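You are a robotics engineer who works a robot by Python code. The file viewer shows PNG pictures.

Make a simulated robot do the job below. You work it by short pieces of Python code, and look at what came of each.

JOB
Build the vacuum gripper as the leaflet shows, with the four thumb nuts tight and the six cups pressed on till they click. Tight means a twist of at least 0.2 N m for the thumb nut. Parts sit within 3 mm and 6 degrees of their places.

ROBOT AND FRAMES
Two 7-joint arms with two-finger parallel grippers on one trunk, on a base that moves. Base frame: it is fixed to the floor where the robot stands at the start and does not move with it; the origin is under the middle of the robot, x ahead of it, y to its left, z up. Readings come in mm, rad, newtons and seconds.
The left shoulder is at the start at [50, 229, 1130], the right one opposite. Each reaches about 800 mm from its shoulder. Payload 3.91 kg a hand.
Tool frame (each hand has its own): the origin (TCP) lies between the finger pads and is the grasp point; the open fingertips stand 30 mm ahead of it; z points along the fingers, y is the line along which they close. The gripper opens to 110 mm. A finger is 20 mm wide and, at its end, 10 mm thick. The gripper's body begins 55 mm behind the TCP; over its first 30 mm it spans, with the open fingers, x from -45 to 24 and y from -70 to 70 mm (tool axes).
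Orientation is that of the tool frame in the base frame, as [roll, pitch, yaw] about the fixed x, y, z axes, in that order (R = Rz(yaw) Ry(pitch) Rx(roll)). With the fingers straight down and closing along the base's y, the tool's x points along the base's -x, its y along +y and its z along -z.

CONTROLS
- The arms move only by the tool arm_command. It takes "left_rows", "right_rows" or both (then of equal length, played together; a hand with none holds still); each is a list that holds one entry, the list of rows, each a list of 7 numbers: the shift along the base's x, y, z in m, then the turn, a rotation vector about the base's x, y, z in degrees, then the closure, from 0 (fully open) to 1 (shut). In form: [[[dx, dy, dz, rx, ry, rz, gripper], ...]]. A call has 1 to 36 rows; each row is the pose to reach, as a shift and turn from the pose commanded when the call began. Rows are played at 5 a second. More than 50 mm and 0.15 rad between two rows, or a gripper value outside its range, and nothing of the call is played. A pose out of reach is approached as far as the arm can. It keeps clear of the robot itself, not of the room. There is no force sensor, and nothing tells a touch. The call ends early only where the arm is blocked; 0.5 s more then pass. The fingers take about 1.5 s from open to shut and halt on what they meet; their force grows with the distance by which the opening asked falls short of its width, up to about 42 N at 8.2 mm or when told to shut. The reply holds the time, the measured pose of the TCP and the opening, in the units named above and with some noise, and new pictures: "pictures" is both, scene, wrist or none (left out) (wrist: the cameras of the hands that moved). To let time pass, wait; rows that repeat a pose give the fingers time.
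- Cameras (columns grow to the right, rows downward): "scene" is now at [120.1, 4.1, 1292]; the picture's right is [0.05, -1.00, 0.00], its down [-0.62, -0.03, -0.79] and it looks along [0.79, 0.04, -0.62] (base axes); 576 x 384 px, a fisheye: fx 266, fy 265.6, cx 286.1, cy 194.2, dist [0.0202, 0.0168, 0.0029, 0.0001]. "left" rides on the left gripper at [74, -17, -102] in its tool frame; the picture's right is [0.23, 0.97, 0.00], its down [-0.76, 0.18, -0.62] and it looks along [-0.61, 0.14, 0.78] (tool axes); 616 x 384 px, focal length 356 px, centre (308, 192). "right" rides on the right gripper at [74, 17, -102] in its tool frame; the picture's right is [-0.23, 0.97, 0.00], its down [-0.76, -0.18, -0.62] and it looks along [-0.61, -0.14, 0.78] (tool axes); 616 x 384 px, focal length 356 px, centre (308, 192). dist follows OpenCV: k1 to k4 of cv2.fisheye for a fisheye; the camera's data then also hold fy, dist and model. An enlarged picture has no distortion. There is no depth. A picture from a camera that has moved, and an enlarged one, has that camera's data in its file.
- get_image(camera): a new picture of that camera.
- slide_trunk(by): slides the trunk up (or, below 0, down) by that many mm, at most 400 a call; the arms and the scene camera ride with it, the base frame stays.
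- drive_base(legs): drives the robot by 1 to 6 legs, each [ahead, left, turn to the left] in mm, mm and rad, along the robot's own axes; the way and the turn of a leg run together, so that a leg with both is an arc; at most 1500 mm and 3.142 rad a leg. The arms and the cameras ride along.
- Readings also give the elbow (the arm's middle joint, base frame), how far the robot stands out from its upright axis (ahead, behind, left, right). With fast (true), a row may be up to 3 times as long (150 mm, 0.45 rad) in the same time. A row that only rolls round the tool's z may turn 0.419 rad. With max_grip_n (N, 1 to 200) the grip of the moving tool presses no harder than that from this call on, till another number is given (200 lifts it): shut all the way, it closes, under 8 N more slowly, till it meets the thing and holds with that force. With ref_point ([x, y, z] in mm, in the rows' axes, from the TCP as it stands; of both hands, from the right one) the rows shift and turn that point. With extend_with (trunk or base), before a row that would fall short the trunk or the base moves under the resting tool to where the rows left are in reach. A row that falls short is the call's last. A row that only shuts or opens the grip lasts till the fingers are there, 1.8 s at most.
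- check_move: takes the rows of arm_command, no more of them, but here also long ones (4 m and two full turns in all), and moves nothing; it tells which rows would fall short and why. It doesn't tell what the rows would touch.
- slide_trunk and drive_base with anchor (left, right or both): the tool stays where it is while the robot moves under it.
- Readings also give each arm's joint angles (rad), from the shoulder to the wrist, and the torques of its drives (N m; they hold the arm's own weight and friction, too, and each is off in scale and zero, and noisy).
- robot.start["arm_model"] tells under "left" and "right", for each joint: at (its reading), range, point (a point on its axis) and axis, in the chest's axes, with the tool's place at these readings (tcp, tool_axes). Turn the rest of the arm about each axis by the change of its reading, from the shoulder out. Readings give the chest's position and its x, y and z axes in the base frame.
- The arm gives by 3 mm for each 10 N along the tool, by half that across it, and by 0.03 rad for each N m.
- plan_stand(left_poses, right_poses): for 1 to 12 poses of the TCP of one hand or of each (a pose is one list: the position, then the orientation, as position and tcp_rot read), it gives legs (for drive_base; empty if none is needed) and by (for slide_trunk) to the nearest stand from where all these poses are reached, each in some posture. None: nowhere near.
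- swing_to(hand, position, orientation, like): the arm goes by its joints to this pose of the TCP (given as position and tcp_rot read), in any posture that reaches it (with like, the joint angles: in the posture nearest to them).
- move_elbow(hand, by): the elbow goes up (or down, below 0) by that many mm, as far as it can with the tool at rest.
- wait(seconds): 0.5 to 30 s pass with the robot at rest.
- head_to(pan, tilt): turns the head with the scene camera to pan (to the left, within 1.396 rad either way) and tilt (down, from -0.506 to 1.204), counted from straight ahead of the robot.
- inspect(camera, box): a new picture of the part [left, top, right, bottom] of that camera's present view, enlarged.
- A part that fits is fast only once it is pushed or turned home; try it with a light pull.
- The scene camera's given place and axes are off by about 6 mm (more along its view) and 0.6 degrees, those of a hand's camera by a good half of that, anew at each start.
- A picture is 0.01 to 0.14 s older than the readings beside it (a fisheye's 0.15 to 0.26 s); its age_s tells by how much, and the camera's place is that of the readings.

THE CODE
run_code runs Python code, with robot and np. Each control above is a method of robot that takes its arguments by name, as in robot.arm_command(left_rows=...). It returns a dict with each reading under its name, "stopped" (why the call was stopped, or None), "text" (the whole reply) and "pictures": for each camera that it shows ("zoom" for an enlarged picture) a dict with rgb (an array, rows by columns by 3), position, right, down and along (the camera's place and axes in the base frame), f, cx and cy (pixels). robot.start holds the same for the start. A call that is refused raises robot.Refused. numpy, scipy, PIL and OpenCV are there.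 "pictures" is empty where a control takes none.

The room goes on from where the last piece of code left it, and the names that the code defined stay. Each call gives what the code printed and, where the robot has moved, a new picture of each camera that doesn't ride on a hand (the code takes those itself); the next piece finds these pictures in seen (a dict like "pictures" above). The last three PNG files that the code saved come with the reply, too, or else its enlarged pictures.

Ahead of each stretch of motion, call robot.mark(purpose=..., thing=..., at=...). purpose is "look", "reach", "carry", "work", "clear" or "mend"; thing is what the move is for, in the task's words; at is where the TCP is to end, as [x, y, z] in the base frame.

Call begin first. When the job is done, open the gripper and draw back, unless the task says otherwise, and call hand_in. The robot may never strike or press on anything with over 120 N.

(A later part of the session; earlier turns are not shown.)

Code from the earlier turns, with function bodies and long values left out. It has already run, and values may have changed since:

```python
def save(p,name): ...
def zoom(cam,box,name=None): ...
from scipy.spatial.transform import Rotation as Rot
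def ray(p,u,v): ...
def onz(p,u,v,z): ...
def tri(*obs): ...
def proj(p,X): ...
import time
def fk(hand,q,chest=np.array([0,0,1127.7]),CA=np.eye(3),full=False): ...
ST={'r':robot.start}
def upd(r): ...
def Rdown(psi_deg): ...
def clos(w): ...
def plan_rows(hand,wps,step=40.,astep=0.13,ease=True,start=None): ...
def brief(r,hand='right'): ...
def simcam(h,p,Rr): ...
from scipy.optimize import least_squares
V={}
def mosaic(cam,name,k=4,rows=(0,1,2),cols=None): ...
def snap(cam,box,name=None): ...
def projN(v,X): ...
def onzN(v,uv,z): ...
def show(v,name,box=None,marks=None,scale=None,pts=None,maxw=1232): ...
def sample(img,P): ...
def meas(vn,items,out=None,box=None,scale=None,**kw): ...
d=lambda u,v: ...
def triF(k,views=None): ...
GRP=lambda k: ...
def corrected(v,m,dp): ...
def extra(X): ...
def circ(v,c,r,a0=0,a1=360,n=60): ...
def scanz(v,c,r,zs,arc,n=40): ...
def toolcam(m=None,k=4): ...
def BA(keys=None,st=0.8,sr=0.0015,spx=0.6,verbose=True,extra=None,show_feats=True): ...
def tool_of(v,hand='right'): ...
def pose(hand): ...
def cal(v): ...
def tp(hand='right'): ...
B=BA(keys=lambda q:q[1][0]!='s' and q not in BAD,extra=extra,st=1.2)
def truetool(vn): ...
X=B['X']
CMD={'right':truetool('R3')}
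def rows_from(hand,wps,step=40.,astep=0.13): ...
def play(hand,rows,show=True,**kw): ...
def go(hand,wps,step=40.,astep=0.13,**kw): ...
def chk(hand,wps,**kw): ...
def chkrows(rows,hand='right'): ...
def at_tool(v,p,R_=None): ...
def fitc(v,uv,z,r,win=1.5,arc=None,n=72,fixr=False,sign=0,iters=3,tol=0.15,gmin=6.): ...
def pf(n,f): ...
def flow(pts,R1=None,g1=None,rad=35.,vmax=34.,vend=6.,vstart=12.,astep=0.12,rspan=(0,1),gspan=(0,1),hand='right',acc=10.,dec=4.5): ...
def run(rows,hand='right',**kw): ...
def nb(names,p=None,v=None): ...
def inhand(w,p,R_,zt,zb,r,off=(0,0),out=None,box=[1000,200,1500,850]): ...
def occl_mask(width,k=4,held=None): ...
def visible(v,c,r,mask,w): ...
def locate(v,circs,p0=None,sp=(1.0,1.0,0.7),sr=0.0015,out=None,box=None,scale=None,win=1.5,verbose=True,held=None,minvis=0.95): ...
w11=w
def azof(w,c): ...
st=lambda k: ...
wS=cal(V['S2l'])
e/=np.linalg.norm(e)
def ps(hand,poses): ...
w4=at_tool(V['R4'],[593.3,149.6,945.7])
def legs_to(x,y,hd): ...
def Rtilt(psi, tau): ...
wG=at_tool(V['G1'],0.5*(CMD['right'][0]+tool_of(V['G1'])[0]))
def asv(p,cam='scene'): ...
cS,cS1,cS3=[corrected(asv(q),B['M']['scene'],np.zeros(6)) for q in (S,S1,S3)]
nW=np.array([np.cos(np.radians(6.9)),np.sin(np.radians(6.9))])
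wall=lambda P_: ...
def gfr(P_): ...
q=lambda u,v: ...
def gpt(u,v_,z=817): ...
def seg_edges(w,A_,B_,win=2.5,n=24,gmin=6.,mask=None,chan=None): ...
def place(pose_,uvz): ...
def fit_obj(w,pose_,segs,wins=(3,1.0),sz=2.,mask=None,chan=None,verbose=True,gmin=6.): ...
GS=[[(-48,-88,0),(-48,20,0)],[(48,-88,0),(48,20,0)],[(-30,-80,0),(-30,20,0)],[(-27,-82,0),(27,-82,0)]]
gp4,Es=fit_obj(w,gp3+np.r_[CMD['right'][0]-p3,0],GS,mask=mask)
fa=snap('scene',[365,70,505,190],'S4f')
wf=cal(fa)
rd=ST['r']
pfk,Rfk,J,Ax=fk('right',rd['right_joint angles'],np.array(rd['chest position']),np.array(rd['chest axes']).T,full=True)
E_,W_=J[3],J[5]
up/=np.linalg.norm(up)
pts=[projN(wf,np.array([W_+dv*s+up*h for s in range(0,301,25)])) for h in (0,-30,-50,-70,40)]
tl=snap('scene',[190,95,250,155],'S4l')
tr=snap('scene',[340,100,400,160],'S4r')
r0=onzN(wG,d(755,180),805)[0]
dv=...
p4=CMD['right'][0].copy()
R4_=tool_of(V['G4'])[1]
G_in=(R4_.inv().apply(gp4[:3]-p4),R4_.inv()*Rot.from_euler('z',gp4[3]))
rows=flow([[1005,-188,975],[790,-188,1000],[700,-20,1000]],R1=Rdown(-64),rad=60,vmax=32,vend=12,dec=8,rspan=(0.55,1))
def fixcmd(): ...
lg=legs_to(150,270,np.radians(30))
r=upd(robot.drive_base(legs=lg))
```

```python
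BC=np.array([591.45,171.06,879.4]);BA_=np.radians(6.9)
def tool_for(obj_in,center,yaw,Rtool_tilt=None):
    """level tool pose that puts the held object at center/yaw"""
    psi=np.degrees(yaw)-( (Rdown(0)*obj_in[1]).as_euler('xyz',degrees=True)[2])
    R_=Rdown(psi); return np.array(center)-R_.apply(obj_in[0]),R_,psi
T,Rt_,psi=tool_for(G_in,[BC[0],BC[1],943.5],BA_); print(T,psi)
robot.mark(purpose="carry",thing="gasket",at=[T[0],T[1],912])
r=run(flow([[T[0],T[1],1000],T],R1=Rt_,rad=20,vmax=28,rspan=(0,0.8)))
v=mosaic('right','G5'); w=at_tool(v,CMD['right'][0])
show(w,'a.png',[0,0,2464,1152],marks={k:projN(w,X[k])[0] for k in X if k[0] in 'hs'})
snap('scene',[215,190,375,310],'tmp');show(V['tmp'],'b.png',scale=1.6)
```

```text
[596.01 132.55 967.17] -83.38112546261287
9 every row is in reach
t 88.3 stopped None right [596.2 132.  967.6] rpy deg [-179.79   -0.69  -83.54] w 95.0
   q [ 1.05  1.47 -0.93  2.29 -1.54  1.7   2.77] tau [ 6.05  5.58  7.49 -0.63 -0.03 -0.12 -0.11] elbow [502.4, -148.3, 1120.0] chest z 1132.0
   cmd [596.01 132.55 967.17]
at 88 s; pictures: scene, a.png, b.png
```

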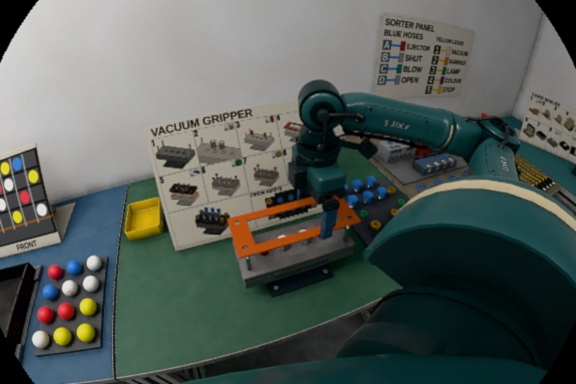

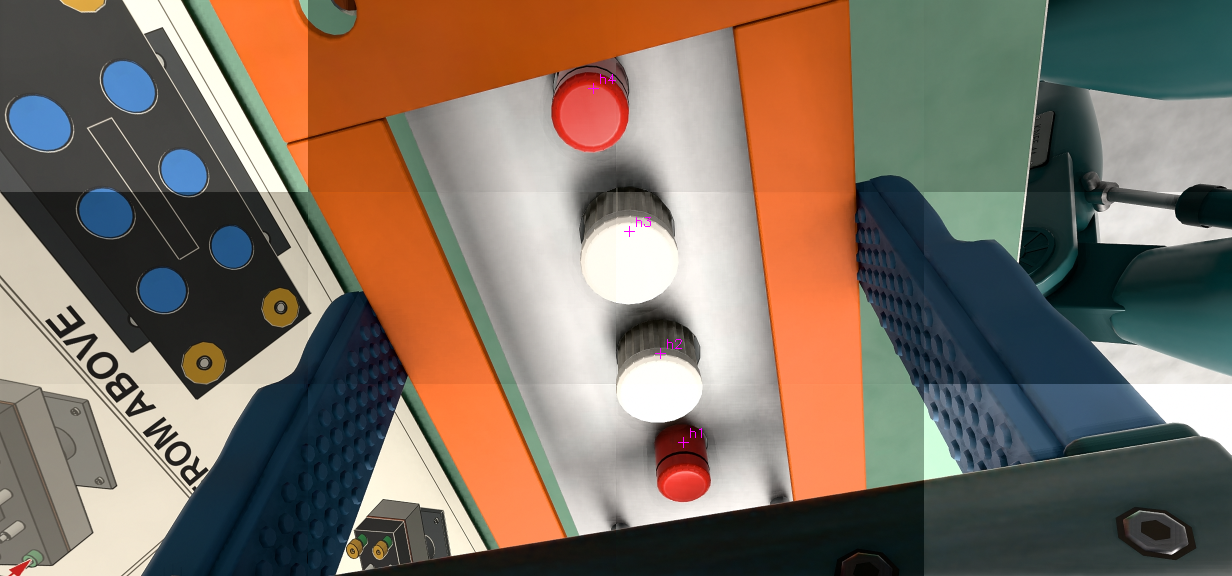

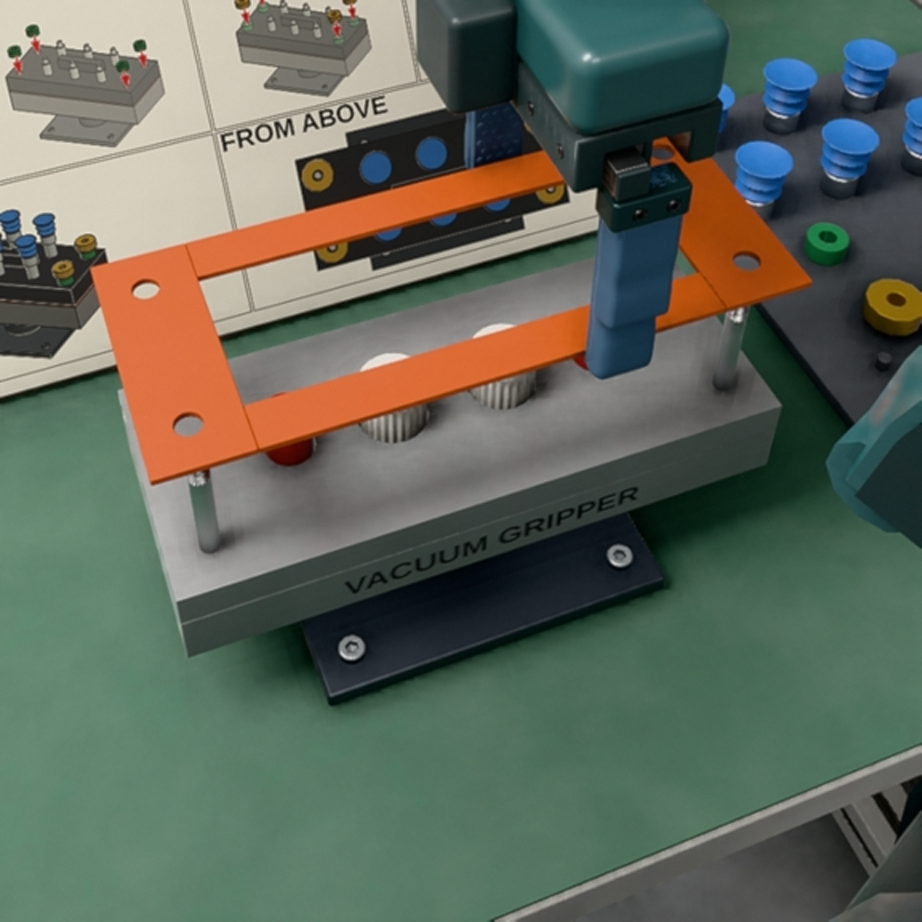

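```python
bp=np.r_[BC,BA_]
def bfr(P_,bp=bp):
    P_=np.atleast_2d(P_);dd=P_[:,:2]-bp[:2];a=bp[3]; return np.c_[dd@[np.cos(a),np.sin(a)],dd@[-np.sin(a),np.cos(a)],P_[:,2]]
def edge_stat(w,s_,win=2.5,mask=None,bp=bp):
    A_,B_=place(bp,s_);E=seg_edges(w,A_,B_,win=win,mask=mask)
    if len(E)<3: return None
    Q=bfr(onzN(w,E,A_[2]),bp); ax=0 if s_[0][0]==s_[1][0] else 1
    c=np.polyfit(Q[:,1-ax],Q[:,ax],1); return len(E),round(float(np.median(Q[:,ax])),2),'slope deg %.2f'%np.degrees(c[0])
m110=occl_mask(110);m17=occl_mask(17)
for nm,ww,mm in (('R1',B['V']['R1'],m110),('R11',w11,m17),('R4',w4,occl_mask(25))):
    print(nm,'front',edge_stat(ww,[(-48,-110,0),(-48,110,0)],mask=mm),'back',edge_stat(ww,[(48,-110,0),(48,110,0)],mask=mm),'right',edge_stat(ww,[(-44,-116,0),(44,-116,0)],mask=mm),'left',edge_stat(ww,[(-44,116,0),(44,116,0)],mask=mm))
print({k:bfr(X[k])[0].round(2).tolist() for k in X if k[0] in 'hs'})
# this view
w=at_tool(V['G5'],CMD['right'][0]); mask=occl_mask(95)
tops={}
for k,rr,z in (('h4',9,897.5),('h3',13,897.8),('h2',13,897.8),('h1',9,897.5)):
    az=azof(w,X[k]); f=fitc(w,X[k],z,rr,arc=(az-80,az+80),win=1.8,fixr=True); tops[k]=f; print(k,bfr(f['c']),f['inl'],f['rms'])
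print('back edge',edge_stat(w,[(48,-50,0),(48,95,0)],win=2))
gp5,Es=fit_obj(w,np.r_[BC[:2],943.5,BA_],GS,mask=mask,sz=0.5)
print('gasket in body frame',bfr(gp5[:3]),np.degrees(gp5[3]-BA_))
R5_=tool_of(V['G5'])[1];print('in tool',R5_.inv().apply(gp5[:3]-CMD['right'][0]),'tilt',R5_.apply([0,0,1]),'gasket normal',(R5_*G_in[1]).apply([0,0,1])*1e3)
show(w,'a.png',[500,0,1900,1152],pts=Es+[f['E'] for f in tops.values()])
```

```text
R1 front (10, -48.16, 'slope deg 0.02') back (15, 47.62, 'slope deg 0.06') right (24, -115.8, 'slope deg -0.00') left None
R11 front (6, -47.79, 'slope deg 0.21') back (14, 47.44, 'slope deg 0.09') right None left None
R4 front (8, -47.96, 'slope deg 0.13') back (8, 47.57, 'slope deg 0.01') right (10, -115.81, 'slope deg 2.07') left None
{'h1': [-0.23, 62.02, 879.4], 'h2': [-0.25, 22.05, 879.4], 'h3': [-0.25, -21.91, 879.4], 'h4': [-0.25, -61.94, 879.4], 'sFL': [-31.25, 99.72, 929.4], 'sBL': [30.95, 99.64, 929.4], 'sFR': [-30.85, -99.68, 929.4], 'sBR': [31.45, -99.71, 929.4]}
h4 [[  0.21 -61.42 897.5 ]] 1.0 0.06323540278120658
h3 [[  0.02 -21.87 897.8 ]] 1.0 0.050735339281804036
h2 [[  1.12  22.38 897.8 ]] 1.0 0.050451160627535935
h1 [[  1.19  63.84 897.5 ]] 1.0 0.10710840716764818
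back edge (24, 48.74, 'slope deg 0.20')
obj [591.82 170.84 943.35] yaw 6.68 ['16:0.01', '18:0.04', '24:-0.02', '24:-0.02']
gasket in body frame [[  0.34  -0.26 943.35]] -0.21897518308059596
in tool [-38.8   -0.04  23.35] tilt [ 0.   -0.01 -1.  ] gasket normal [-10.14   4.96 999.94]
at 88 s; pictures: a.png
```

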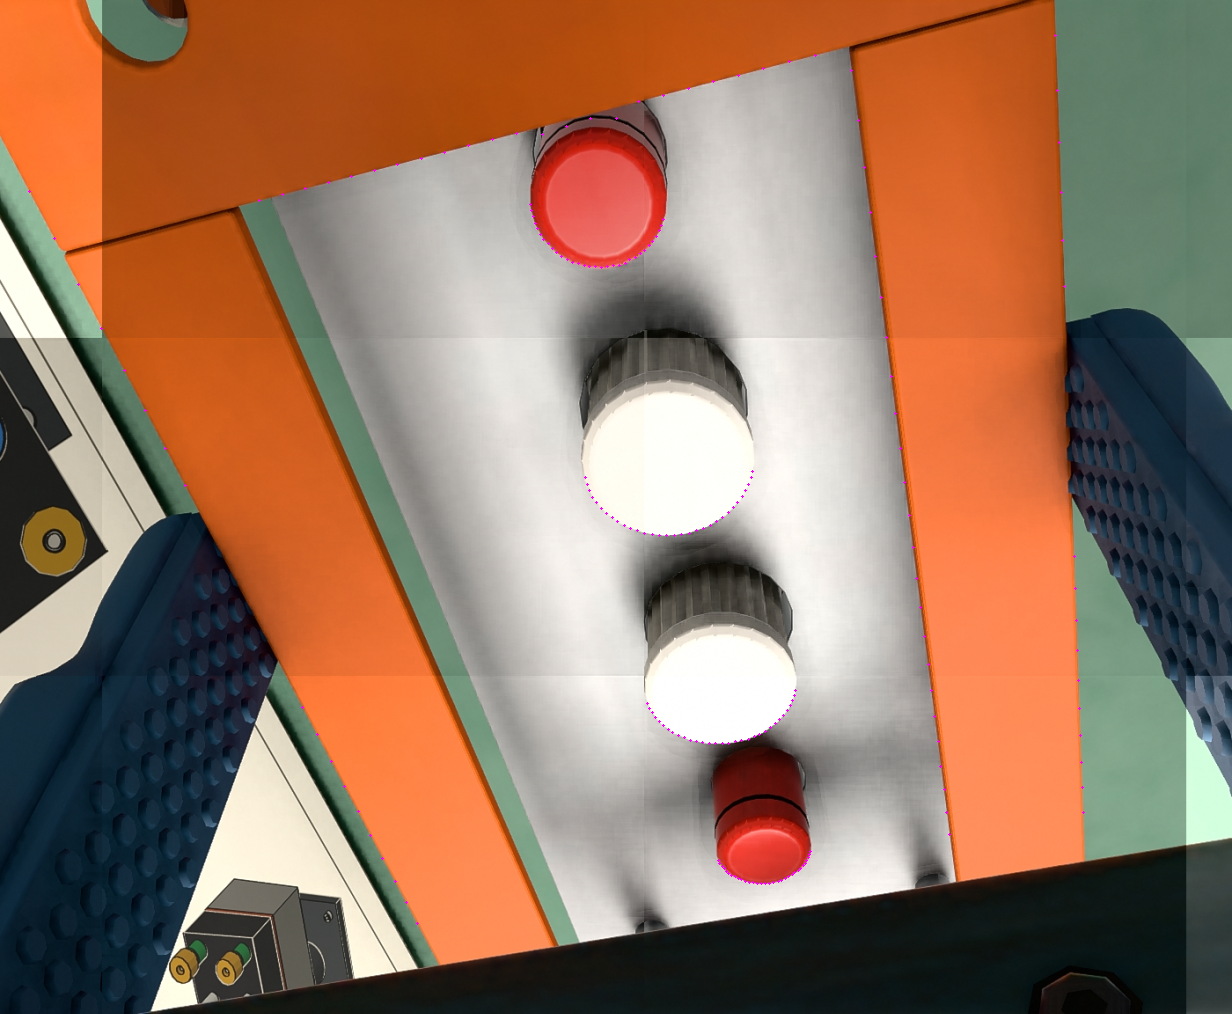

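```python
bu=np.array([np.cos(BA_),np.sin(BA_),0]);bv=np.array([-np.sin(BA_),np.cos(BA_),0])
c=CMD['right'][0]+0.55*bu+0.45*bv
r=go('right',[dict(p=c+[0,0,-7],n=2),dict(p=c+[0,0,-23],step=4)])
v=mosaic('right','G6',cols=(0,1,2)); w=at_tool(v,CMD['right'][0])
show(w,'a.png',[300,0,1848,1152])
snap('scene',[215,190,375,310],'tmp');show(V['tmp'],'b.png',scale=1.6)
```

```text
t 89.7 stopped None right [596.9 134.  944.9] rpy deg [-179.97   -0.4   -83.48] w 95.0
   q [ 1.    1.48 -0.97  2.29 -1.59  1.64  2.77] tau [ 6.28  4.54  7.5  -0.39  0.04 -0.29  0.  ] elbow [502.3, -150.2, 1116.3] chest z 1132.0
   cmd [596.5  133.07 944.17]
at 90 s; pictures: scene, a.png, b.png
```

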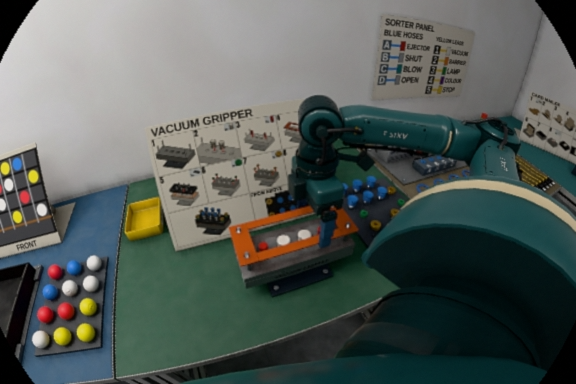

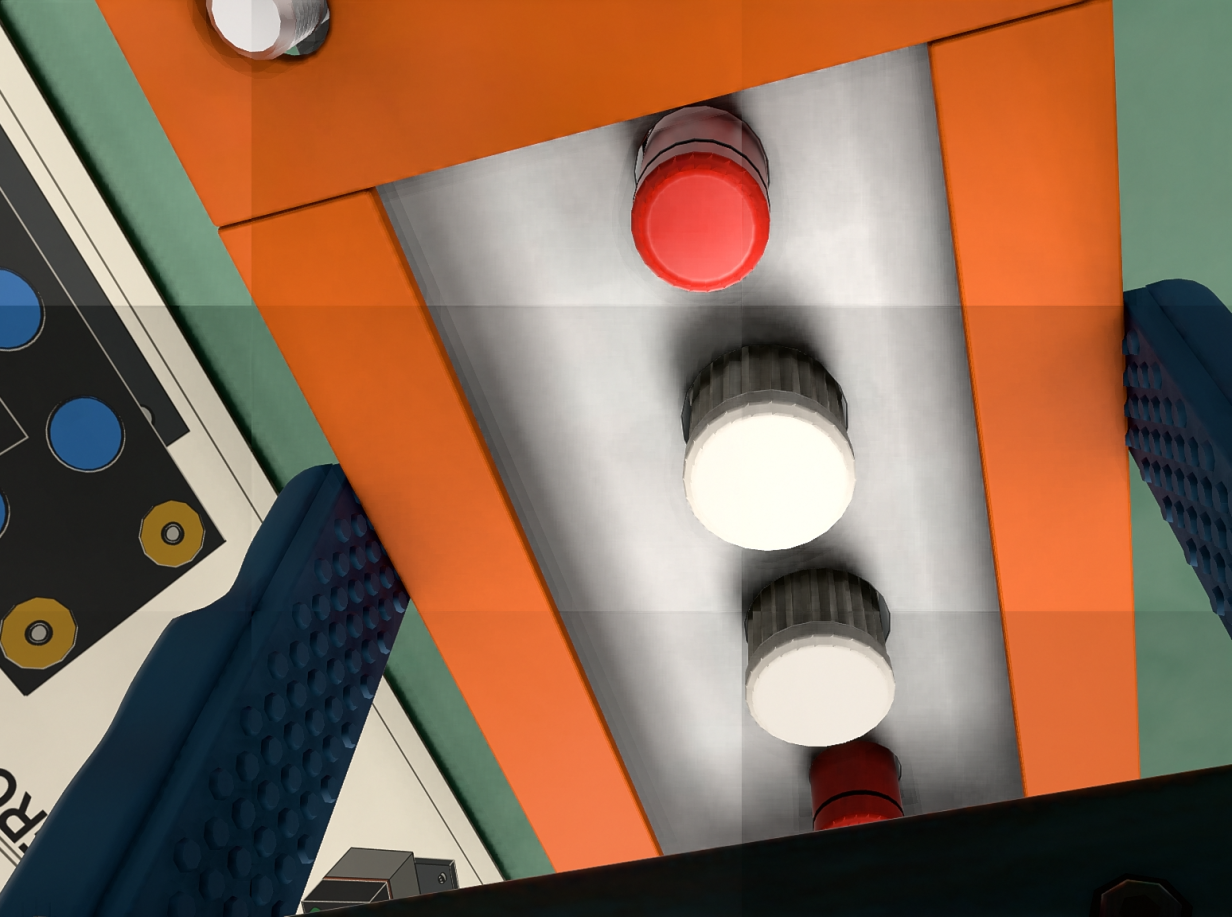

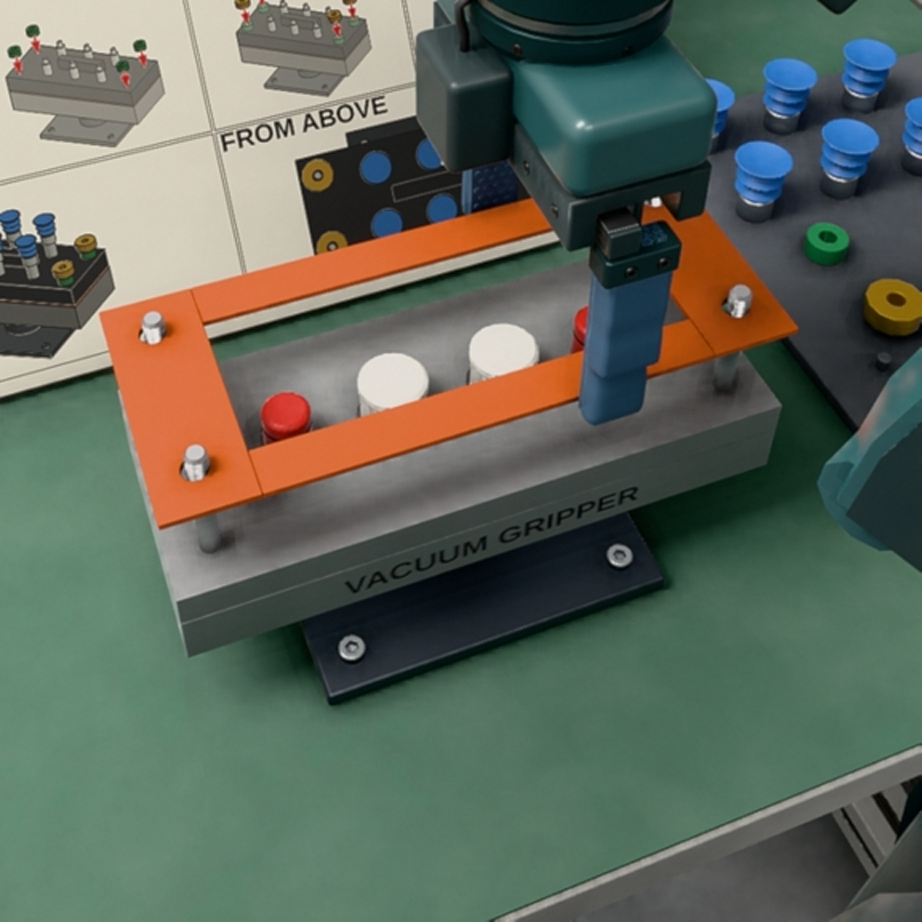

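```python
c=CMD['right'][0]-0.3*bv
r=go('right',[dict(p=[c[0],c[1],910.3],step=7)])
robot.mark(purpose="clear",thing="gasket",at=[c[0],c[1],1000])
r=play('right',[[0,0,0,0,0,0,0.0]],max_grip_n=200)
v=mosaic('right','G7',cols=(0,1,2)); show(v,'a.png',[300,0,1848,1152])
snap('scene',[215,190,375,310],'tmp');show(V['tmp'],'b.png',scale=1.6)
```

```text
t 91.1 stopped None right [596.7 133.3 909.6] rpy deg [179.91  -0.4  -83.37] w 95.0
   q [ 0.93  1.48 -1.02  2.28 -1.68  1.55  2.77] tau [ 6.12  5.6   7.37 -0.14  0.02 -0.1  -0.08] elbow [505.2, -150.4, 1114.3] chest z 1131.5
   cmd [596.53 132.77 910.3 ]
t 91.6 stopped None right [596.6 133.3 909.5] rpy deg [179.91  -0.4  -83.37] w 110.0
   q [ 0.93  1.47 -1.02  2.28 -1.68  1.55  2.77] tau [ 6.07  6.39  7.49  0.04 -0.04 -0.06 -0.06] elbow [505.2, -150.4, 1114.3] chest z 1131.4
   cmd [596.53 132.77 910.3 ]
at 92 s; pictures: scene, a.png, b.png
```

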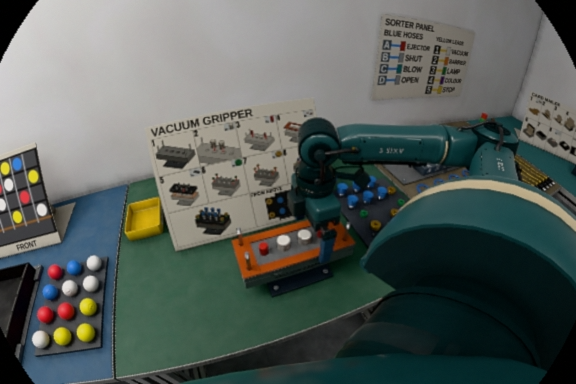

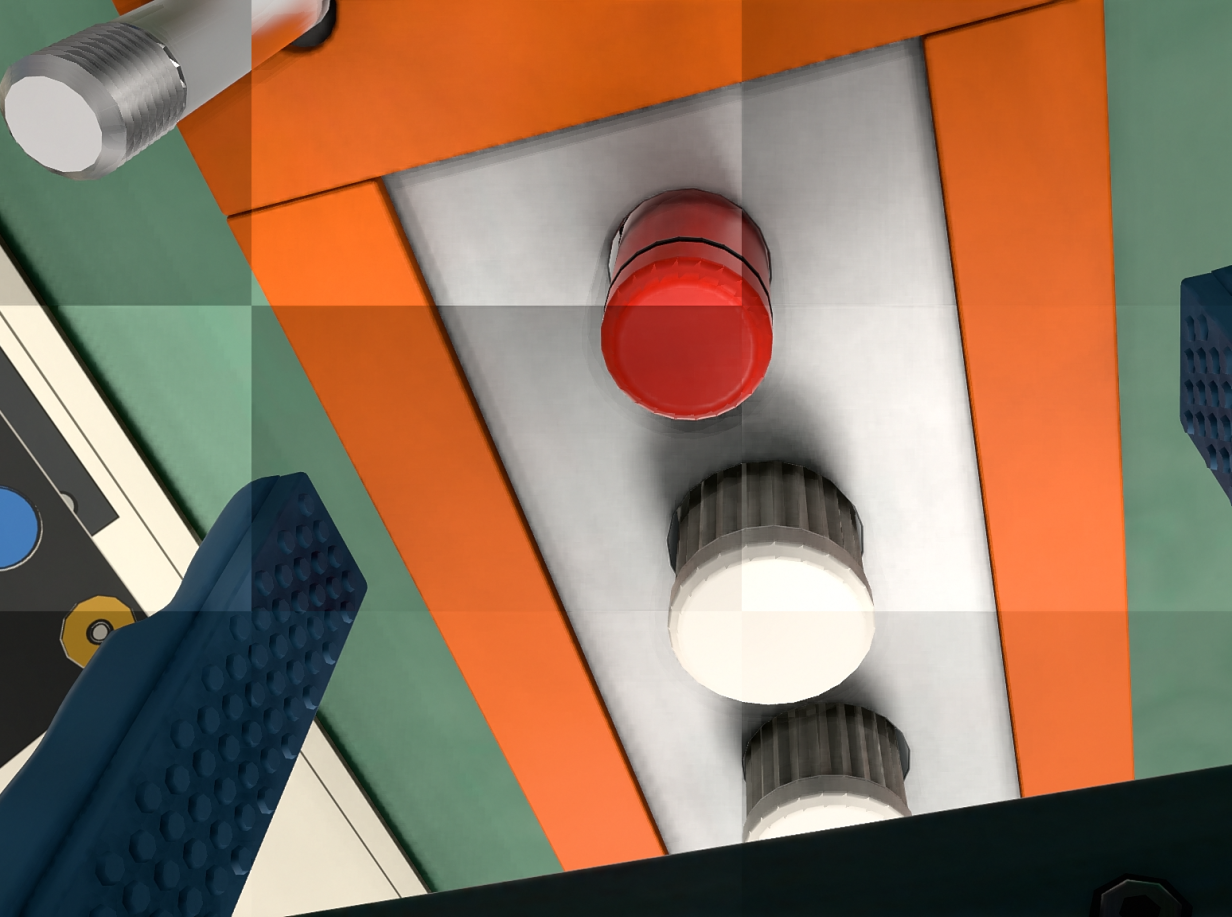

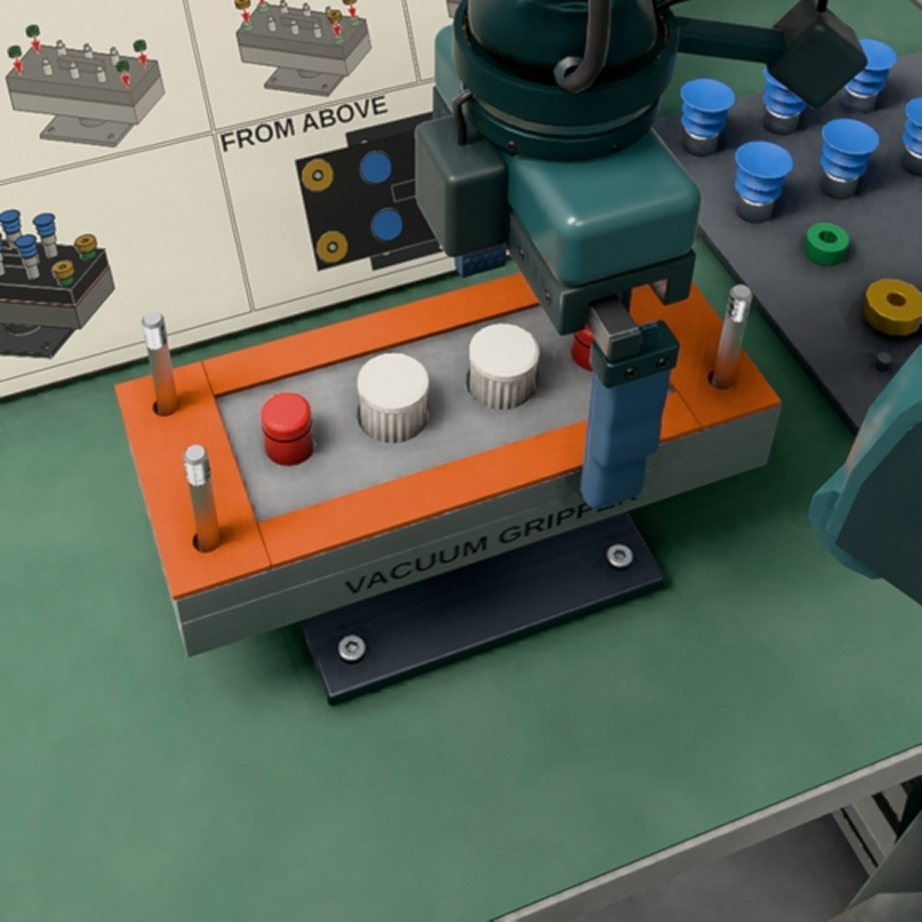

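```python
wc=at_tool(V['G1c'],0.5*(np.array([1005,-45,1020.])+tool_of(V['G1'])[0]))
cp=np.array([993.8,329.7,827,np.radians(7.45)])
h2_=lambda u,v:(u/2,v/2)
def cf(uv,z): return bfr(onzN(wc,uv,z),cp)[0].round(1)
def height_at(uv,u0,v0):
    o,dv=ray(wc,*uv);P_=place(cp,(u0,v0,0))[0]; t=((P_-o)[:2]@dv[:2])/(dv[:2]@dv[:2]); Q=o+dv*t; return bfr(Q,cp)[0].round(1)
print('corners',cf(h2_(262,146),827),cf(h2_(867,45),827),cf(h2_(545,712),827),cf(h2_(965,648),827))
print('bottom corners',height_at(h2_(257,16),48,-116))
print('rib base',cf(h2_(606,345),827),cf(h2_(682,334),827))
for v0 in (-40,-42,-38): print('rib top near',height_at(h2_(615,432),7,v0),height_at(h2_(690,421),-7,v0))
for z in (841,843,845,847): print('rib top',z,cf(h2_(615,432),z),cf(h2_(690,421),z),cf(h2_(682,615),z),cf(h2_(745,607),z))
print('nipple base near pt',cf(h2_(492,314),827),cf(h2_(775,268),827))
for z in (858,862,866): print('pin tips',z,[cf(h2_(*uv),z).tolist() for uv in ((502,489),(557,609),(603,714),(794,442),(825,569),(852,676))])
for z in (848,851,854): print('shoulder',z,[cf(h2_(*uv),z).tolist() for uv in ((499,438),(788,393))],cf(h2_(458,440),z),cf(h2_(540,437),z))
```

```text
corners [  47.5 -115.8  827. ] [ -47.8 -115.6  827. ] [ 47.9 118.  827. ] [-47.7 117.5 827. ]
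bottom corners [  47.7 -115.9  801.8]
rib base [  6.4 -38.7 827. ] [ -7.3 -38.3 827. ]
rib top near [  6.1 -39.9 845.3] [ -7.1 -40.  845.6]
rib top near [  5.9 -41.9 846.4] [ -7.3 -42.  846.6]
rib top near [  6.4 -37.9 844.3] [ -6.9 -38.  844.5]
rib top 841 [  7.1 -32.  841. ] [ -6.3 -31.7 841. ] [  7.2  47.9 841. ] [ -5.6  48.6 841. ]
rib top 843 [  6.7 -35.6 843. ] [ -6.7 -35.3 843. ] [  6.7  43.6 843. ] [ -5.9  44.3 843. ]
rib top 845 [  6.2 -39.3 845. ] [ -7. -39. 845.] [  6.3  39.3 845. ] [ -6.3  40.  845. ]
rib top 847 [  5.8 -42.9 847. ] [ -7.4 -42.6 847. ] [  5.8  35.  847. ] [ -6.6  35.7 847. ]
nipple base near pt [ 23.6 -55.3 827. ] [-26.1 -55.4 827. ]
pin tips 858 [[25.1, -49.3, 858.0], [25.1, 0.6, 858.0], [25.5, 51.9, 858.0], [-25.1, -49.7, 858.0], [-24.9, 1.0, 858.0], [-24.9, 51.5, 858.0]]
pin tips 862 [[23.8, -56.8, 862.0], [23.8, -7.8, 862.0], [24.2, 42.6, 862.0], [-25.5, -57.3, 862.0], [-25.3, -7.4, 862.0], [-25.3, 42.3, 862.0]]
pin tips 866 [[22.5, -64.4, 866.0], [22.5, -16.2, 866.0], [22.9, 33.3, 866.0], [-25.9, -64.8, 866.0], [-25.7, -15.8, 866.0], [-25.7, 33.0, 866.0]]
shoulder 848 [[25.0, -49.1, 848.0], [-25.1, -48.8, 848.0]] [ 31.9 -50.6 848. ] [ 18.2 -47.2 848. ]
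shoulder 851 [[24.1, -54.5, 851.0], [-25.4, -54.2, 851.0]] [ 30.9 -56.  851. ] [ 17.4 -52.6 851. ]
shoulder 854 [[23.2, -59.9, 854.0], [-25.7, -59.6, 854.0]] [ 29.8 -61.4 854. ] [ 16.5 -58.  854. ]
at 92 s; pictures: none, as the robot has not moved
```

```python
TLc=np.array([826,455,1070.]);TRc=np.array([880,42,1072.])
def segdist(P0,P1,Q0,Q1):
    a=P0+np.outer(np.linspace(0,1,61),P1-P0);t=np.clip((a-Q0)@(Q1-Q0)/((Q1-Q0)@(Q1-Q0)),0,1)
    D=a-(Q0+np.outer(t,Q1-Q0));i=np.argmin(np.linalg.norm(D,axis=1)); return np.linalg.norm(D[i])*np.sign(D[i][2]+1e-9+max(0,abs(D[i][0])-80))
def ik(p,R_,chest,hd,sw,q0):
    CA=Rot.from_euler('z',hd).as_matrix(); Sh=chest+CA@[50,-229,0]; Wr=np.array(p)-R_.apply([0,0,190])
    dv=Wr-Sh;Ld=np.linalg.norm(dv);dv/=Ld;a=(310.65**2-300.6**2+Ld**2)/(2*Ld);h=np.sqrt(max(0,310.65**2-a*a))
    up=np.array([0,0,1.])-dv*dv[2];up/=np.linalg.norm(up);rt=np.cross(dv,up)
    El=Sh+dv*a+h*(up*np.cos(sw)+rt*np.sin(sw))
    def res(q):
        pp,RR,J,_=fk('right',q,chest,CA,True); return np.r_[pp-p,Rot.from_matrix(RR@R_.as_matrix().T).as_rotvec()*200,(J[3]-El)*.5]
    s=least_squares(res,q0); return s.x,El,Wr,Ld,np.linalg.norm(s.fun)
for (x,y,hd,dz) in ((237,160,75,60),(237,160,75,100),(237,160,75,140),(233,191,75,100),(240,160,65,100)):
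    print('stand',x,y,hd,dz)
    for z in (862,1160):
        q0=np.array([1.2,1.3,-1.4,0.8,-1.5,1.3,-2.6])
        for sw in (90,60,30,0):
            q,El,Wr,Ld,er=ik([993.8,329.7,z],Rdown(187.45),np.array([x,y,1132.+dz]),np.radians(hd),np.radians(sw),q0);q0=q
            print('  z',z,'sw',sw,'L %.0f'%Ld,q,'elbow',El.round(),'clear %.0f'%(segdist(El,Wr,TLc,TRc)-42),'err %.1f'%er)
```

```text
stand 237 160 75 60
  z 862 sw 90 L 570 [ 0.6   1.3  -0.72  0.87 -1.68  1.35 -2.49] elbow [ 773.  137. 1121.] clear -20 err 0.0
  z 862 sw 60 L 570 [ 1.47  1.34 -2.04  0.87 -1.19  1.13 -2.52] elbow [ 781.  156. 1174.] clear 11 err 0.0
  z 862 sw 30 L 570 [ 1.89  1.17 -2.93  0.87 -0.64  0.95 -2.67] elbow [ 777.  197. 1213.] clear 28 err 0.0
  z 862 sw 0 L 570 [ 1.88  0.95 -3.4   0.87 -0.    0.88 -2.94] elbow [ 763.  250. 1227.] clear 31 err 0.0
  z 1160 sw 90 L 575 [ 2.55  1.26 -2.42  0.82 -1.46  1.82 -2.51] elbow [ 771.  143. 1272.] clear 178 err 0.0
  z 1160 sw 60 L 575 [ 2.75  1.07 -3.08  0.82 -0.99  1.63 -2.58] elbow [ 753.  152. 1322.] clear 219 err 0.0
  z 1160 sw 30 L 575 [ 2.69  0.87 -3.52  0.82 -0.5   1.48 -2.73] elbow [ 731.  184. 1359.] clear 242 err 0.0
  z 1160 sw 0 L 575 [ 2.54  0.7  -3.89  0.82 -0.    1.43 -2.94] elbow [ 710.  232. 1372.] clear 248 err 0.0
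stand 237 160 75 100
  z 862 sw 90 L 582 [ 0.59  1.22 -0.74  0.76 -1.69  1.28 -2.54] elbow [ 768.  152. 1140.] clear -9 err 0.0
  z 862 sw 60 L 582 [ 1.16  1.28 -1.77  0.76 -1.2   1.09 -2.56] elbow [ 778.  169. 1185.] clear 15 err 0.0
  z 862 sw 30 L 582 [ 1.6   1.16 -2.67  0.76 -0.63  0.93 -2.7 ] elbow [ 776.  205. 1218.] clear 30 err 0.0
  z 862 sw 0 L 582 [ 1.67  0.97 -3.23  0.76 -0.    0.87 -2.94] elbow [ 765.  251. 1230.] clear 33 err 0.0
  z 1160 sw 90 L 565 [ 2.52  1.34 -2.41  0.91 -1.48  1.76 -2.47] elbow [ 775.  131. 1292.] clear 194 err 0.0
  z 1160 sw 60 L 565 [ 2.76  1.13 -3.12  0.91 -1.01  1.54 -2.54] elbow [ 759.  142. 1349.] clear 236 err 0.0
  z 1160 sw 30 L 565 [ 2.69  0.91 -3.53  0.91 -0.52  1.38 -2.71] elbow [ 737.  179. 1390.] clear 256 err 0.0
  z 1160 sw 0 L 565 [ 2.51  0.71 -3.88  0.91 -0.    1.32 -2.94] elbow [ 715.  233. 1406.] clear 261 err 0.0
stand 237 160 75 140
  z 862 sw 90 L 595 [ 0.64  1.12 -0.8   0.59 -1.69  1.21 -2.62] elbow [ 760.  175. 1160.] clear -0 err 0.0
  z 862 sw 60 L 595 [ 0.97  1.17 -1.61  0.59 -1.18  1.06 -2.64] elbow [ 769.  188. 1192.] clear 17 err 0.0
  z 862 sw 30 L 595 [ 1.29  1.11 -2.4   0.59 -0.61  0.94 -2.75] elbow [ 769.  215. 1216.] clear 28 err 0.0
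  z 862 sw 0 L 595 [ 1.42  0.97 -3.01  0.59 -0.    0.89 -2.94] elbow [ 761.  249. 1225.] clear 30 err 0.0
  z 1160 sw 90 L 558 [ 2.4   1.4  -2.33  0.97 -1.5   1.69 -2.44] elbow [ 778.  124. 1312.] clear 210 err 0.0
  z 1160 sw 60 L 558 [ 2.75  1.18 -3.13  0.97 -1.04  1.46 -2.51] elbow [ 765.  137. 1373.] clear 250 err 0.0
  z 1160 sw 30 L 558 [ 2.66  0.95 -3.52  0.97 -0.54  1.28 -2.69] elbow [ 744.  178. 1418.] clear 266 err 0.0
  z 1160 sw 0 L 558 [ 2.47  0.74 -3.85  0.97 -0.    1.22 -2.94] elbow [ 721.  235. 1435.] clear 269 err 0.0
stand 233 191 75 100
  z 862 sw 90 L 576 [ 0.38  1.26 -0.53  0.81 -1.7   1.28 -2.56] elbow [ 763.  158. 1140.] clear -10 err 0.0
  z 862 sw 60 L 576 [ 1.08  1.35 -1.68  0.81 -1.21  1.07 -2.59] elbow [ 775.  176. 1189.] clear 17 err 0.0
  z 862 sw 30 L 576 [ 1.66  1.23 -2.73  0.81 -0.65  0.91 -2.74] elbow [ 776.  215. 1224.] clear 33 err 0.0
  z 862 sw 0 L 576 [ 1.73  1.03 -3.28  0.81 -0.    0.84 -2.99] elbow [ 766.  265. 1237.] clear 36 err 0.0
  z 1160 sw 90 L 560 [ 2.84  1.37 -2.74  0.96 -1.47  1.76 -2.5 ] elbow [ 769.  139. 1292.] clear 195 err 0.0
  z 1160 sw 60 L 560 [ 2.93  1.14 -3.3   0.96 -1.01  1.53 -2.58] elbow [ 752.  151. 1352.] clear 238 err 0.0
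  z 1160 sw 30 L 560 [ 2.79  0.92 -3.64  0.96 -0.52  1.36 -2.75] elbow [ 731.  191. 1396.] clear 258 err 0.0
  z 1160 sw 0 L 560 [ 2.58  0.73 -3.95  0.96 -0.    1.3  -2.99] elbow [ 711.  249. 1412.] clear 262 err 0.0
stand 240 160 65 100
  z 862 sw 90 L 598 [ 1.04  0.95 -1.21  0.56 -1.66  1.28 -2.58] elbow [ 761.  162. 1140.] clear -10 err 0.0
  z 862 sw 60 L 598 [ 1.29  0.96 -1.92  0.56 -1.15  1.14 -2.6 ] elbow [ 766.  173. 1171.] clear 6 err 0.0
  z 862 sw 30 L 598 [ 1.47  0.87 -2.56  0.56 -0.59  1.02 -2.71] elbow [ 764.  198. 1194.] clear 17 err 0.0
  z 862 sw 0 L 598 [ 1.53  0.74 -3.11  0.56 -0.    0.98 -2.87] elbow [ 754.  229. 1202.] clear 19 err 0.0
  z 1160 sw 90 L 582 [ 1.98  1.08 -1.86  0.75 -1.49  1.76 -2.48] elbow [ 772.  135. 1292.] clear 195 err 0.0
  z 1160 sw 60 L 582 [ 2.27  0.96 -2.6   0.75 -1.01  1.58 -2.54] elbow [ 759.  143. 1338.] clear 229 err 0.0
  z 1160 sw 30 L 582 [ 2.34  0.78 -3.14  0.75 -0.52  1.44 -2.68] elbow [ 739.  172. 1371.] clear 248 err 0.0
  z 1160 sw 0 L 582 [ 2.29  0.6  -3.6   0.75 -0.    1.39 -2.87] elbow [ 719.  214. 1384.] clear 253 err 0.0
at 92 s; pictures: none, as the robot has not moved
```

```python
c=CMD['right'][0]
rows=flow([[c[0],c[1],990],[610,40,1040]],R1=Rdown(15),rad=30,vend=12,dec=10,astep=0.145,rspan=(0.3,1))
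r=run(rows)
robot.mark(purpose="reach",thing="cover",at=[993.8,329.7,862])
r=upd(robot.slide_trunk(by=120)); brief(r)
lg=legs_to(234,172,np.radians(75)); print(lg)
r=upd(robot.drive_base(legs=lg)); print(r['text']); fixcmd()
```

```text
15 every row is in reach
t 95.1 stopped None right [ 610.4   39.7 1038.7] rpy deg [-179.97   -0.46   15.01] w 110.0
   q [ 1.2   1.77 -0.88  2.17 -1.33  1.78  0.71] tau [ 3.79  4.04  7.71 -2.07 -0.11  0.03 -0.05] elbow [428.8, -190.8, 1162.9] chest z 1130.9
   cmd [ 610.   40. 1040.]
t 97.4 stopped None right [ 611.2   41.  1159.3] rpy deg [179.97  -0.4   14.9 ] w 110.0
   q [ 1.18  1.77 -0.87  2.17 -1.33  1.78  0.71] tau [ 4.24  4.34  7.85 -2.12  0.04  0.04 -0.02] elbow [430.0, -188.8, 1278.5] chest z 1249.9
[[-25.135953346909165, -129.29271986982576, 0.7899969389957472]]
t: 103.4
left_position: [148.6, 634.7, 1220.3]
left_tcp_rot: [-2.233, -0.033, -2.255]
left_width: 110.0
left_joint angles: [1.531, 1.689, -1.229, 2.082, -0.588, 1.436, -2.653]
left_joint torques: [4.93, 0.41, 3.8, -0.71, 0.54, -0.35, 0.0]
left_elbow: [-213.2, 585.2, 1258.7]
right_position: [691.8, 165.6, 1159.7]
right_tcp_rot: [3.14, -0.009, 0.629]
right_width: 110.0
right_joint angles: [1.182, 1.77, -0.866, 2.171, -1.328, 1.787, 0.712]
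right_joint torques: [3.79, 4.7, 7.51, -1.94, -0.02, -0.07, -0.1]
right_elbow: [607.3, -114.2, 1279.8]
trunk travel left (down, up): [-469.0, 34.0]
robot x, y, heading: [181.8, 215.4, 0.882]
stands out: [377.0, 295.0, 599.0, 600.0]
chest position: [181.9, 216.4, 1249.6]
chest axes: [[0.6335, 0.7738, 0.0], [-0.7738, 0.6335, 0.0], [0.0, 0.0, 1.0]]
head pan, tilt: [-0.749, 0.7]
stopped in leg 1: the robot was blocked (the scanner: something stands in the base's way); the commanded pose is now the measured one
cmd reset [ 691.13  165.82 1159.15] [180.     0.    35.97]
at 103 s; pictures: scene
```

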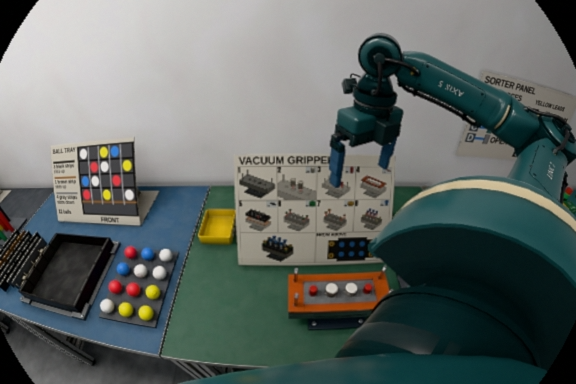

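```python
print(r['stopped'])
Lp=robot.get_image(camera='left')['pictures']['left'];show(asv(Lp,'left'),'a.png',scale=2)
Rp=robot.get_image(camera='right')['pictures']['right'];show(asv(Rp,'right'),'b.png',scale=2)
show(V['G5'],'c.png',[1900,0,2464,900])
```

```text
stopped in leg 1: the robot was blocked (the scanner: something stands in the base's way); the commanded pose is now the measured one
at 103 s; pictures: a.png, b.png, c.png
```

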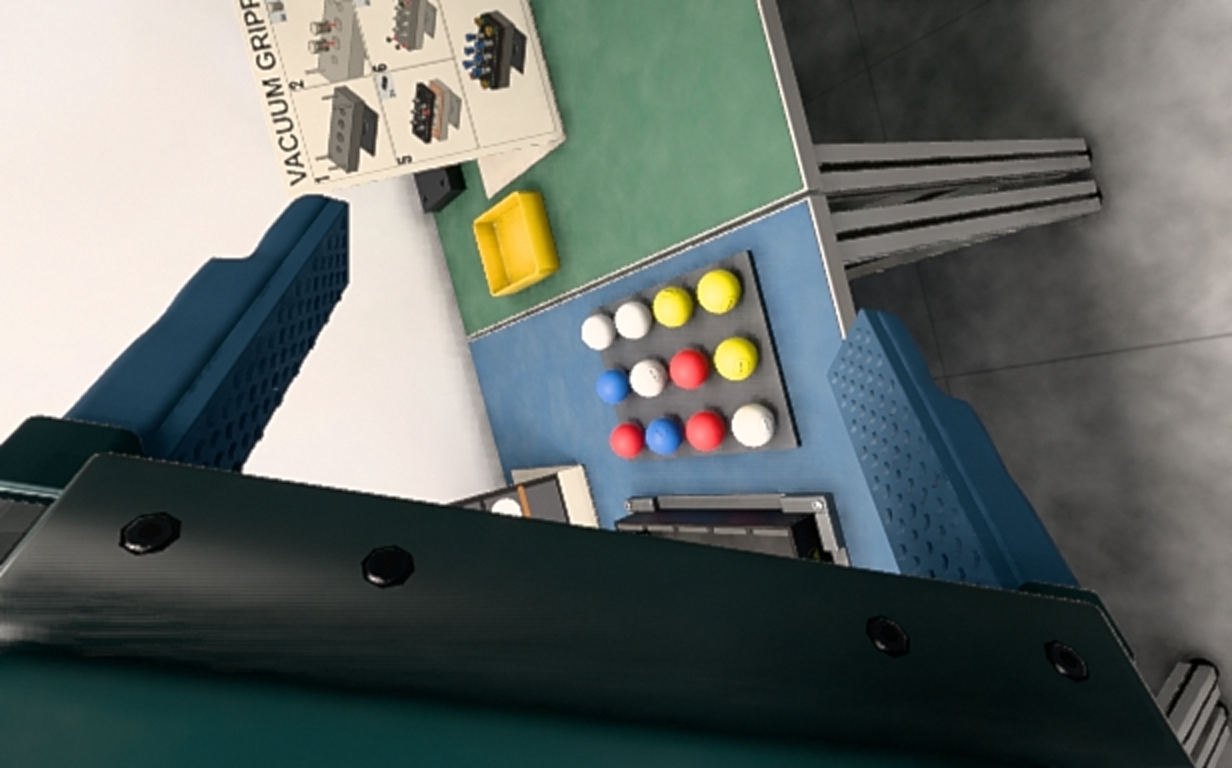

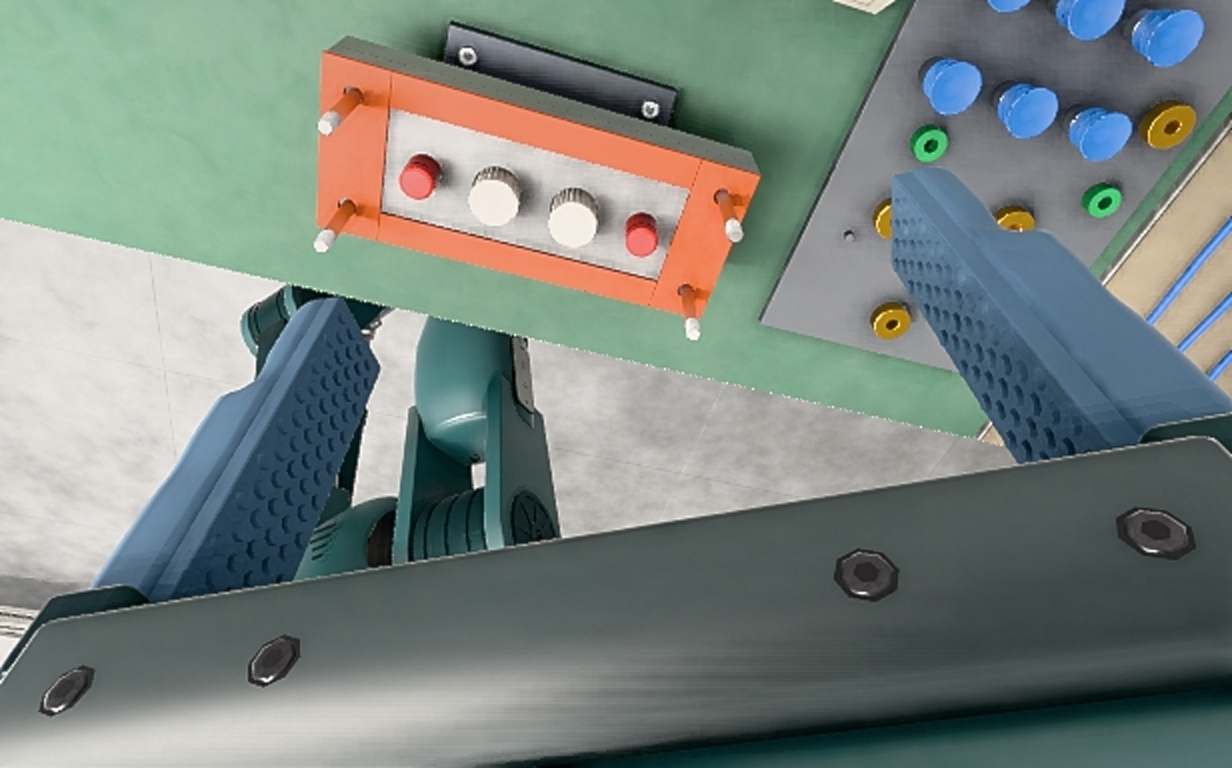

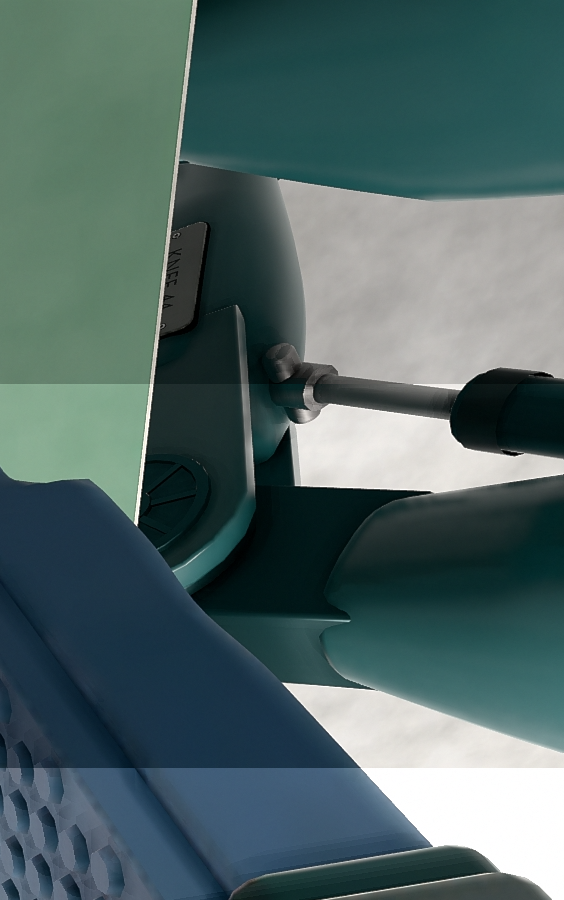

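```python
wr=cal(asv(Rp,'right')); x0,y0,h0=ST['r']['robot x, y, heading'];Hd=Rot.from_euler('z',h0);c0=np.array([x0,y0,0])
def on_yr(uv,yr):
    o,dv=ray(wr,uv[0]/2,uv[1]/2);o=Hd.inv().apply(o-c0);dv=Hd.inv().apply(dv);return (o+dv*(yr-o[1])/dv[1]).round()
for nm,uv,yr in (('hip axis outer',(533,517),-183),('fork end front',(497,377),-183),('fork end rear',(540,410),-183),('label top',(525,408),-185),('thigh front',(455,420),-130),('inner fork end',(412,408),-80)):
    print(nm,on_yr(uv,yr))
def ps(hand,poses):
    t=robot.plan_stand(**{hand+'_poses':[list(map(float,p[:3]))+[np.pi,0.,float(np.radians(p[3]))] for p in poses]})
    s=t['text'].replace('\n',' ');lg=t.get('legs')
    if lg is not None:
        x,y,h=ST['r']['robot x, y, heading']
        for a,b,c in lg: dd=Rot.from_euler('z',h+c/2).apply([a,b,0])*np.sinc(c/2/np.pi);x+=dd[0];y+=dd[1];h+=c
        s+=' -> %.0f %.0f %.0f deg, edge dist %.0f, chest z %.0f'%(x,y,np.degrees(h),-(np.array([x-459.56,y-58.36])@nW),ST['r']['chest position'][2]+t['by'])
    print(hand,poses,s)
for z in (862,1000,1100,1160,1250):
    ps('right',[[993.8,329.7,z,187.45]])
ps('right',[[993.8,329.7,862,187.45],[993.8,329.7,1160,187.45]])
ps('left',[[993.8,329.7,862,187.45],[993.8,329.7,1160,187.45]])
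for x in (1020,1040,1060): ps('right',[[x,329.7,1050,187.45]])
```

```text
hip axis outer [ -25. -183.  850.]
fork end front [  54. -183.  745.]
fork end rear [ -16. -183.  718.]
label top [  10. -185.  743.]
thigh front [  40. -130.  761.]
inner fork end [ 51. -80. 727.]
right [[993.8, 329.7, 862, 187.45]] legs: [[75.0, 0.0, 0.0], [0.0, 0.0, 0.524]] by: -400.0 -> 229 273 81 deg, edge dist 203, chest z 850
right [[993.8, 329.7, 1000, 187.45]] legs: None by: None
right [[993.8, 329.7, 1100, 187.45]] legs: None by: None
right [[993.8, 329.7, 1160, 187.45]] legs: None by: None
right [[993.8, 329.7, 1250, 187.45]] legs: None by: None
right [[993.8, 329.7, 862, 187.45], [993.8, 329.7, 1160, 187.45]] legs: None by: None
left [[993.8, 329.7, 862, 187.45], [993.8, 329.7, 1160, 187.45]] legs: None by: None
right [[1020, 329.7, 1050, 187.45]] legs: None by: None
right [[1040, 329.7, 1050, 187.45]] legs: None by: None
right [[1060, 329.7, 1050, 187.45]] legs: None by: None
at 103 s; pictures: scene
```

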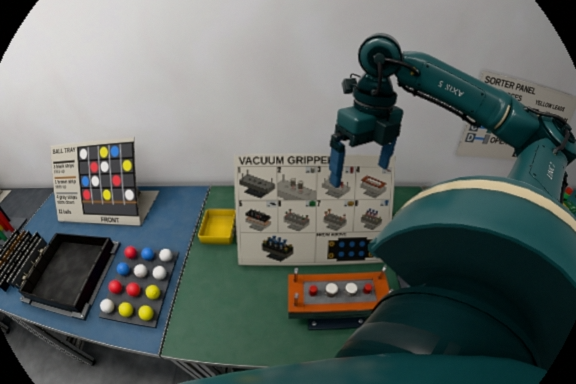

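```python
def psq(hand,poses):
    t=robot.plan_stand(**{hand+'_poses':[list(map(float,p[:3]))+[np.pi,0.,float(np.radians(p[3]))] for p in poses]}); lg=t.get('legs')
    if lg is None: return None
    x,y,h=ST['r']['robot x, y, heading']
    for a,b,c in lg: dd=Rot.from_euler('z',h+c/2).apply([a,b,0])*np.sinc(c/2/np.pi);x+=dd[0];y+=dd[1];h+=c
    return (round(x),round(y),round(np.degrees(h)),round(-(np.array([x-459.56,y-58.36])@nW)),round(ST['r']['chest position'][2]+t['by']))
t0=time.time();RES=[]
for z in (862,1000,1150):
    for y in (330,150,0):
        for dx in (0,-35,-70):
            x=993.8+(330-y)*0.121+dx
            o=psq('right',[[x,y,z,97]]); RES.append(o); print(z,y,dx,o)
print(time.time()-t0)
```

```text
862 330 0 (229, 273, 81, 203, 850)
862 330 -35 (182, 215, 81, 257, 1050)
862 330 -70 (182, 215, 81, 257, 1050)
862 150 0 (240, 168, 81, 205, 850)
862 150 -35 (182, 215, 66, 257, 1050)
862 150 -70 (182, 215, 66, 257, 1050)
862 0 0 None
862 0 -35 (202, 4, 66, 262, 1050)
862 0 -70 (202, 4, 66, 262, 1050)
1000 330 0 None
1000 330 -35 (182, 215, 81, 257, 1250)
1000 330 -70 (182, 215, 81, 257, 1250)
1000 150 0 None
1000 150 -35 (182, 215, 66, 257, 1150)
1000 150 -70 (182, 215, 66, 257, 1150)
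1000 0 0 None
1000 0 -35 (202, 4, 66, 262, 1150)
1000 0 -70 (202, 4, 66, 262, 1150)
1150 330 0 None
1150 330 -35 (182, 215, 81, 257, 1250)
1150 330 -70 (182, 215, 81, 257, 1250)
1150 150 0 None
1150 150 -35 (192, 110, 81, 259, 1250)
1150 150 -70 (192, 110, 81, 259, 1250)
1150 0 0 None
1150 0 -35 (202, 4, 81, 262, 1250)
1150 0 -70 (202, 4, 81, 262, 1250)
13.01211142539978
at 103 s; pictures: scene
```

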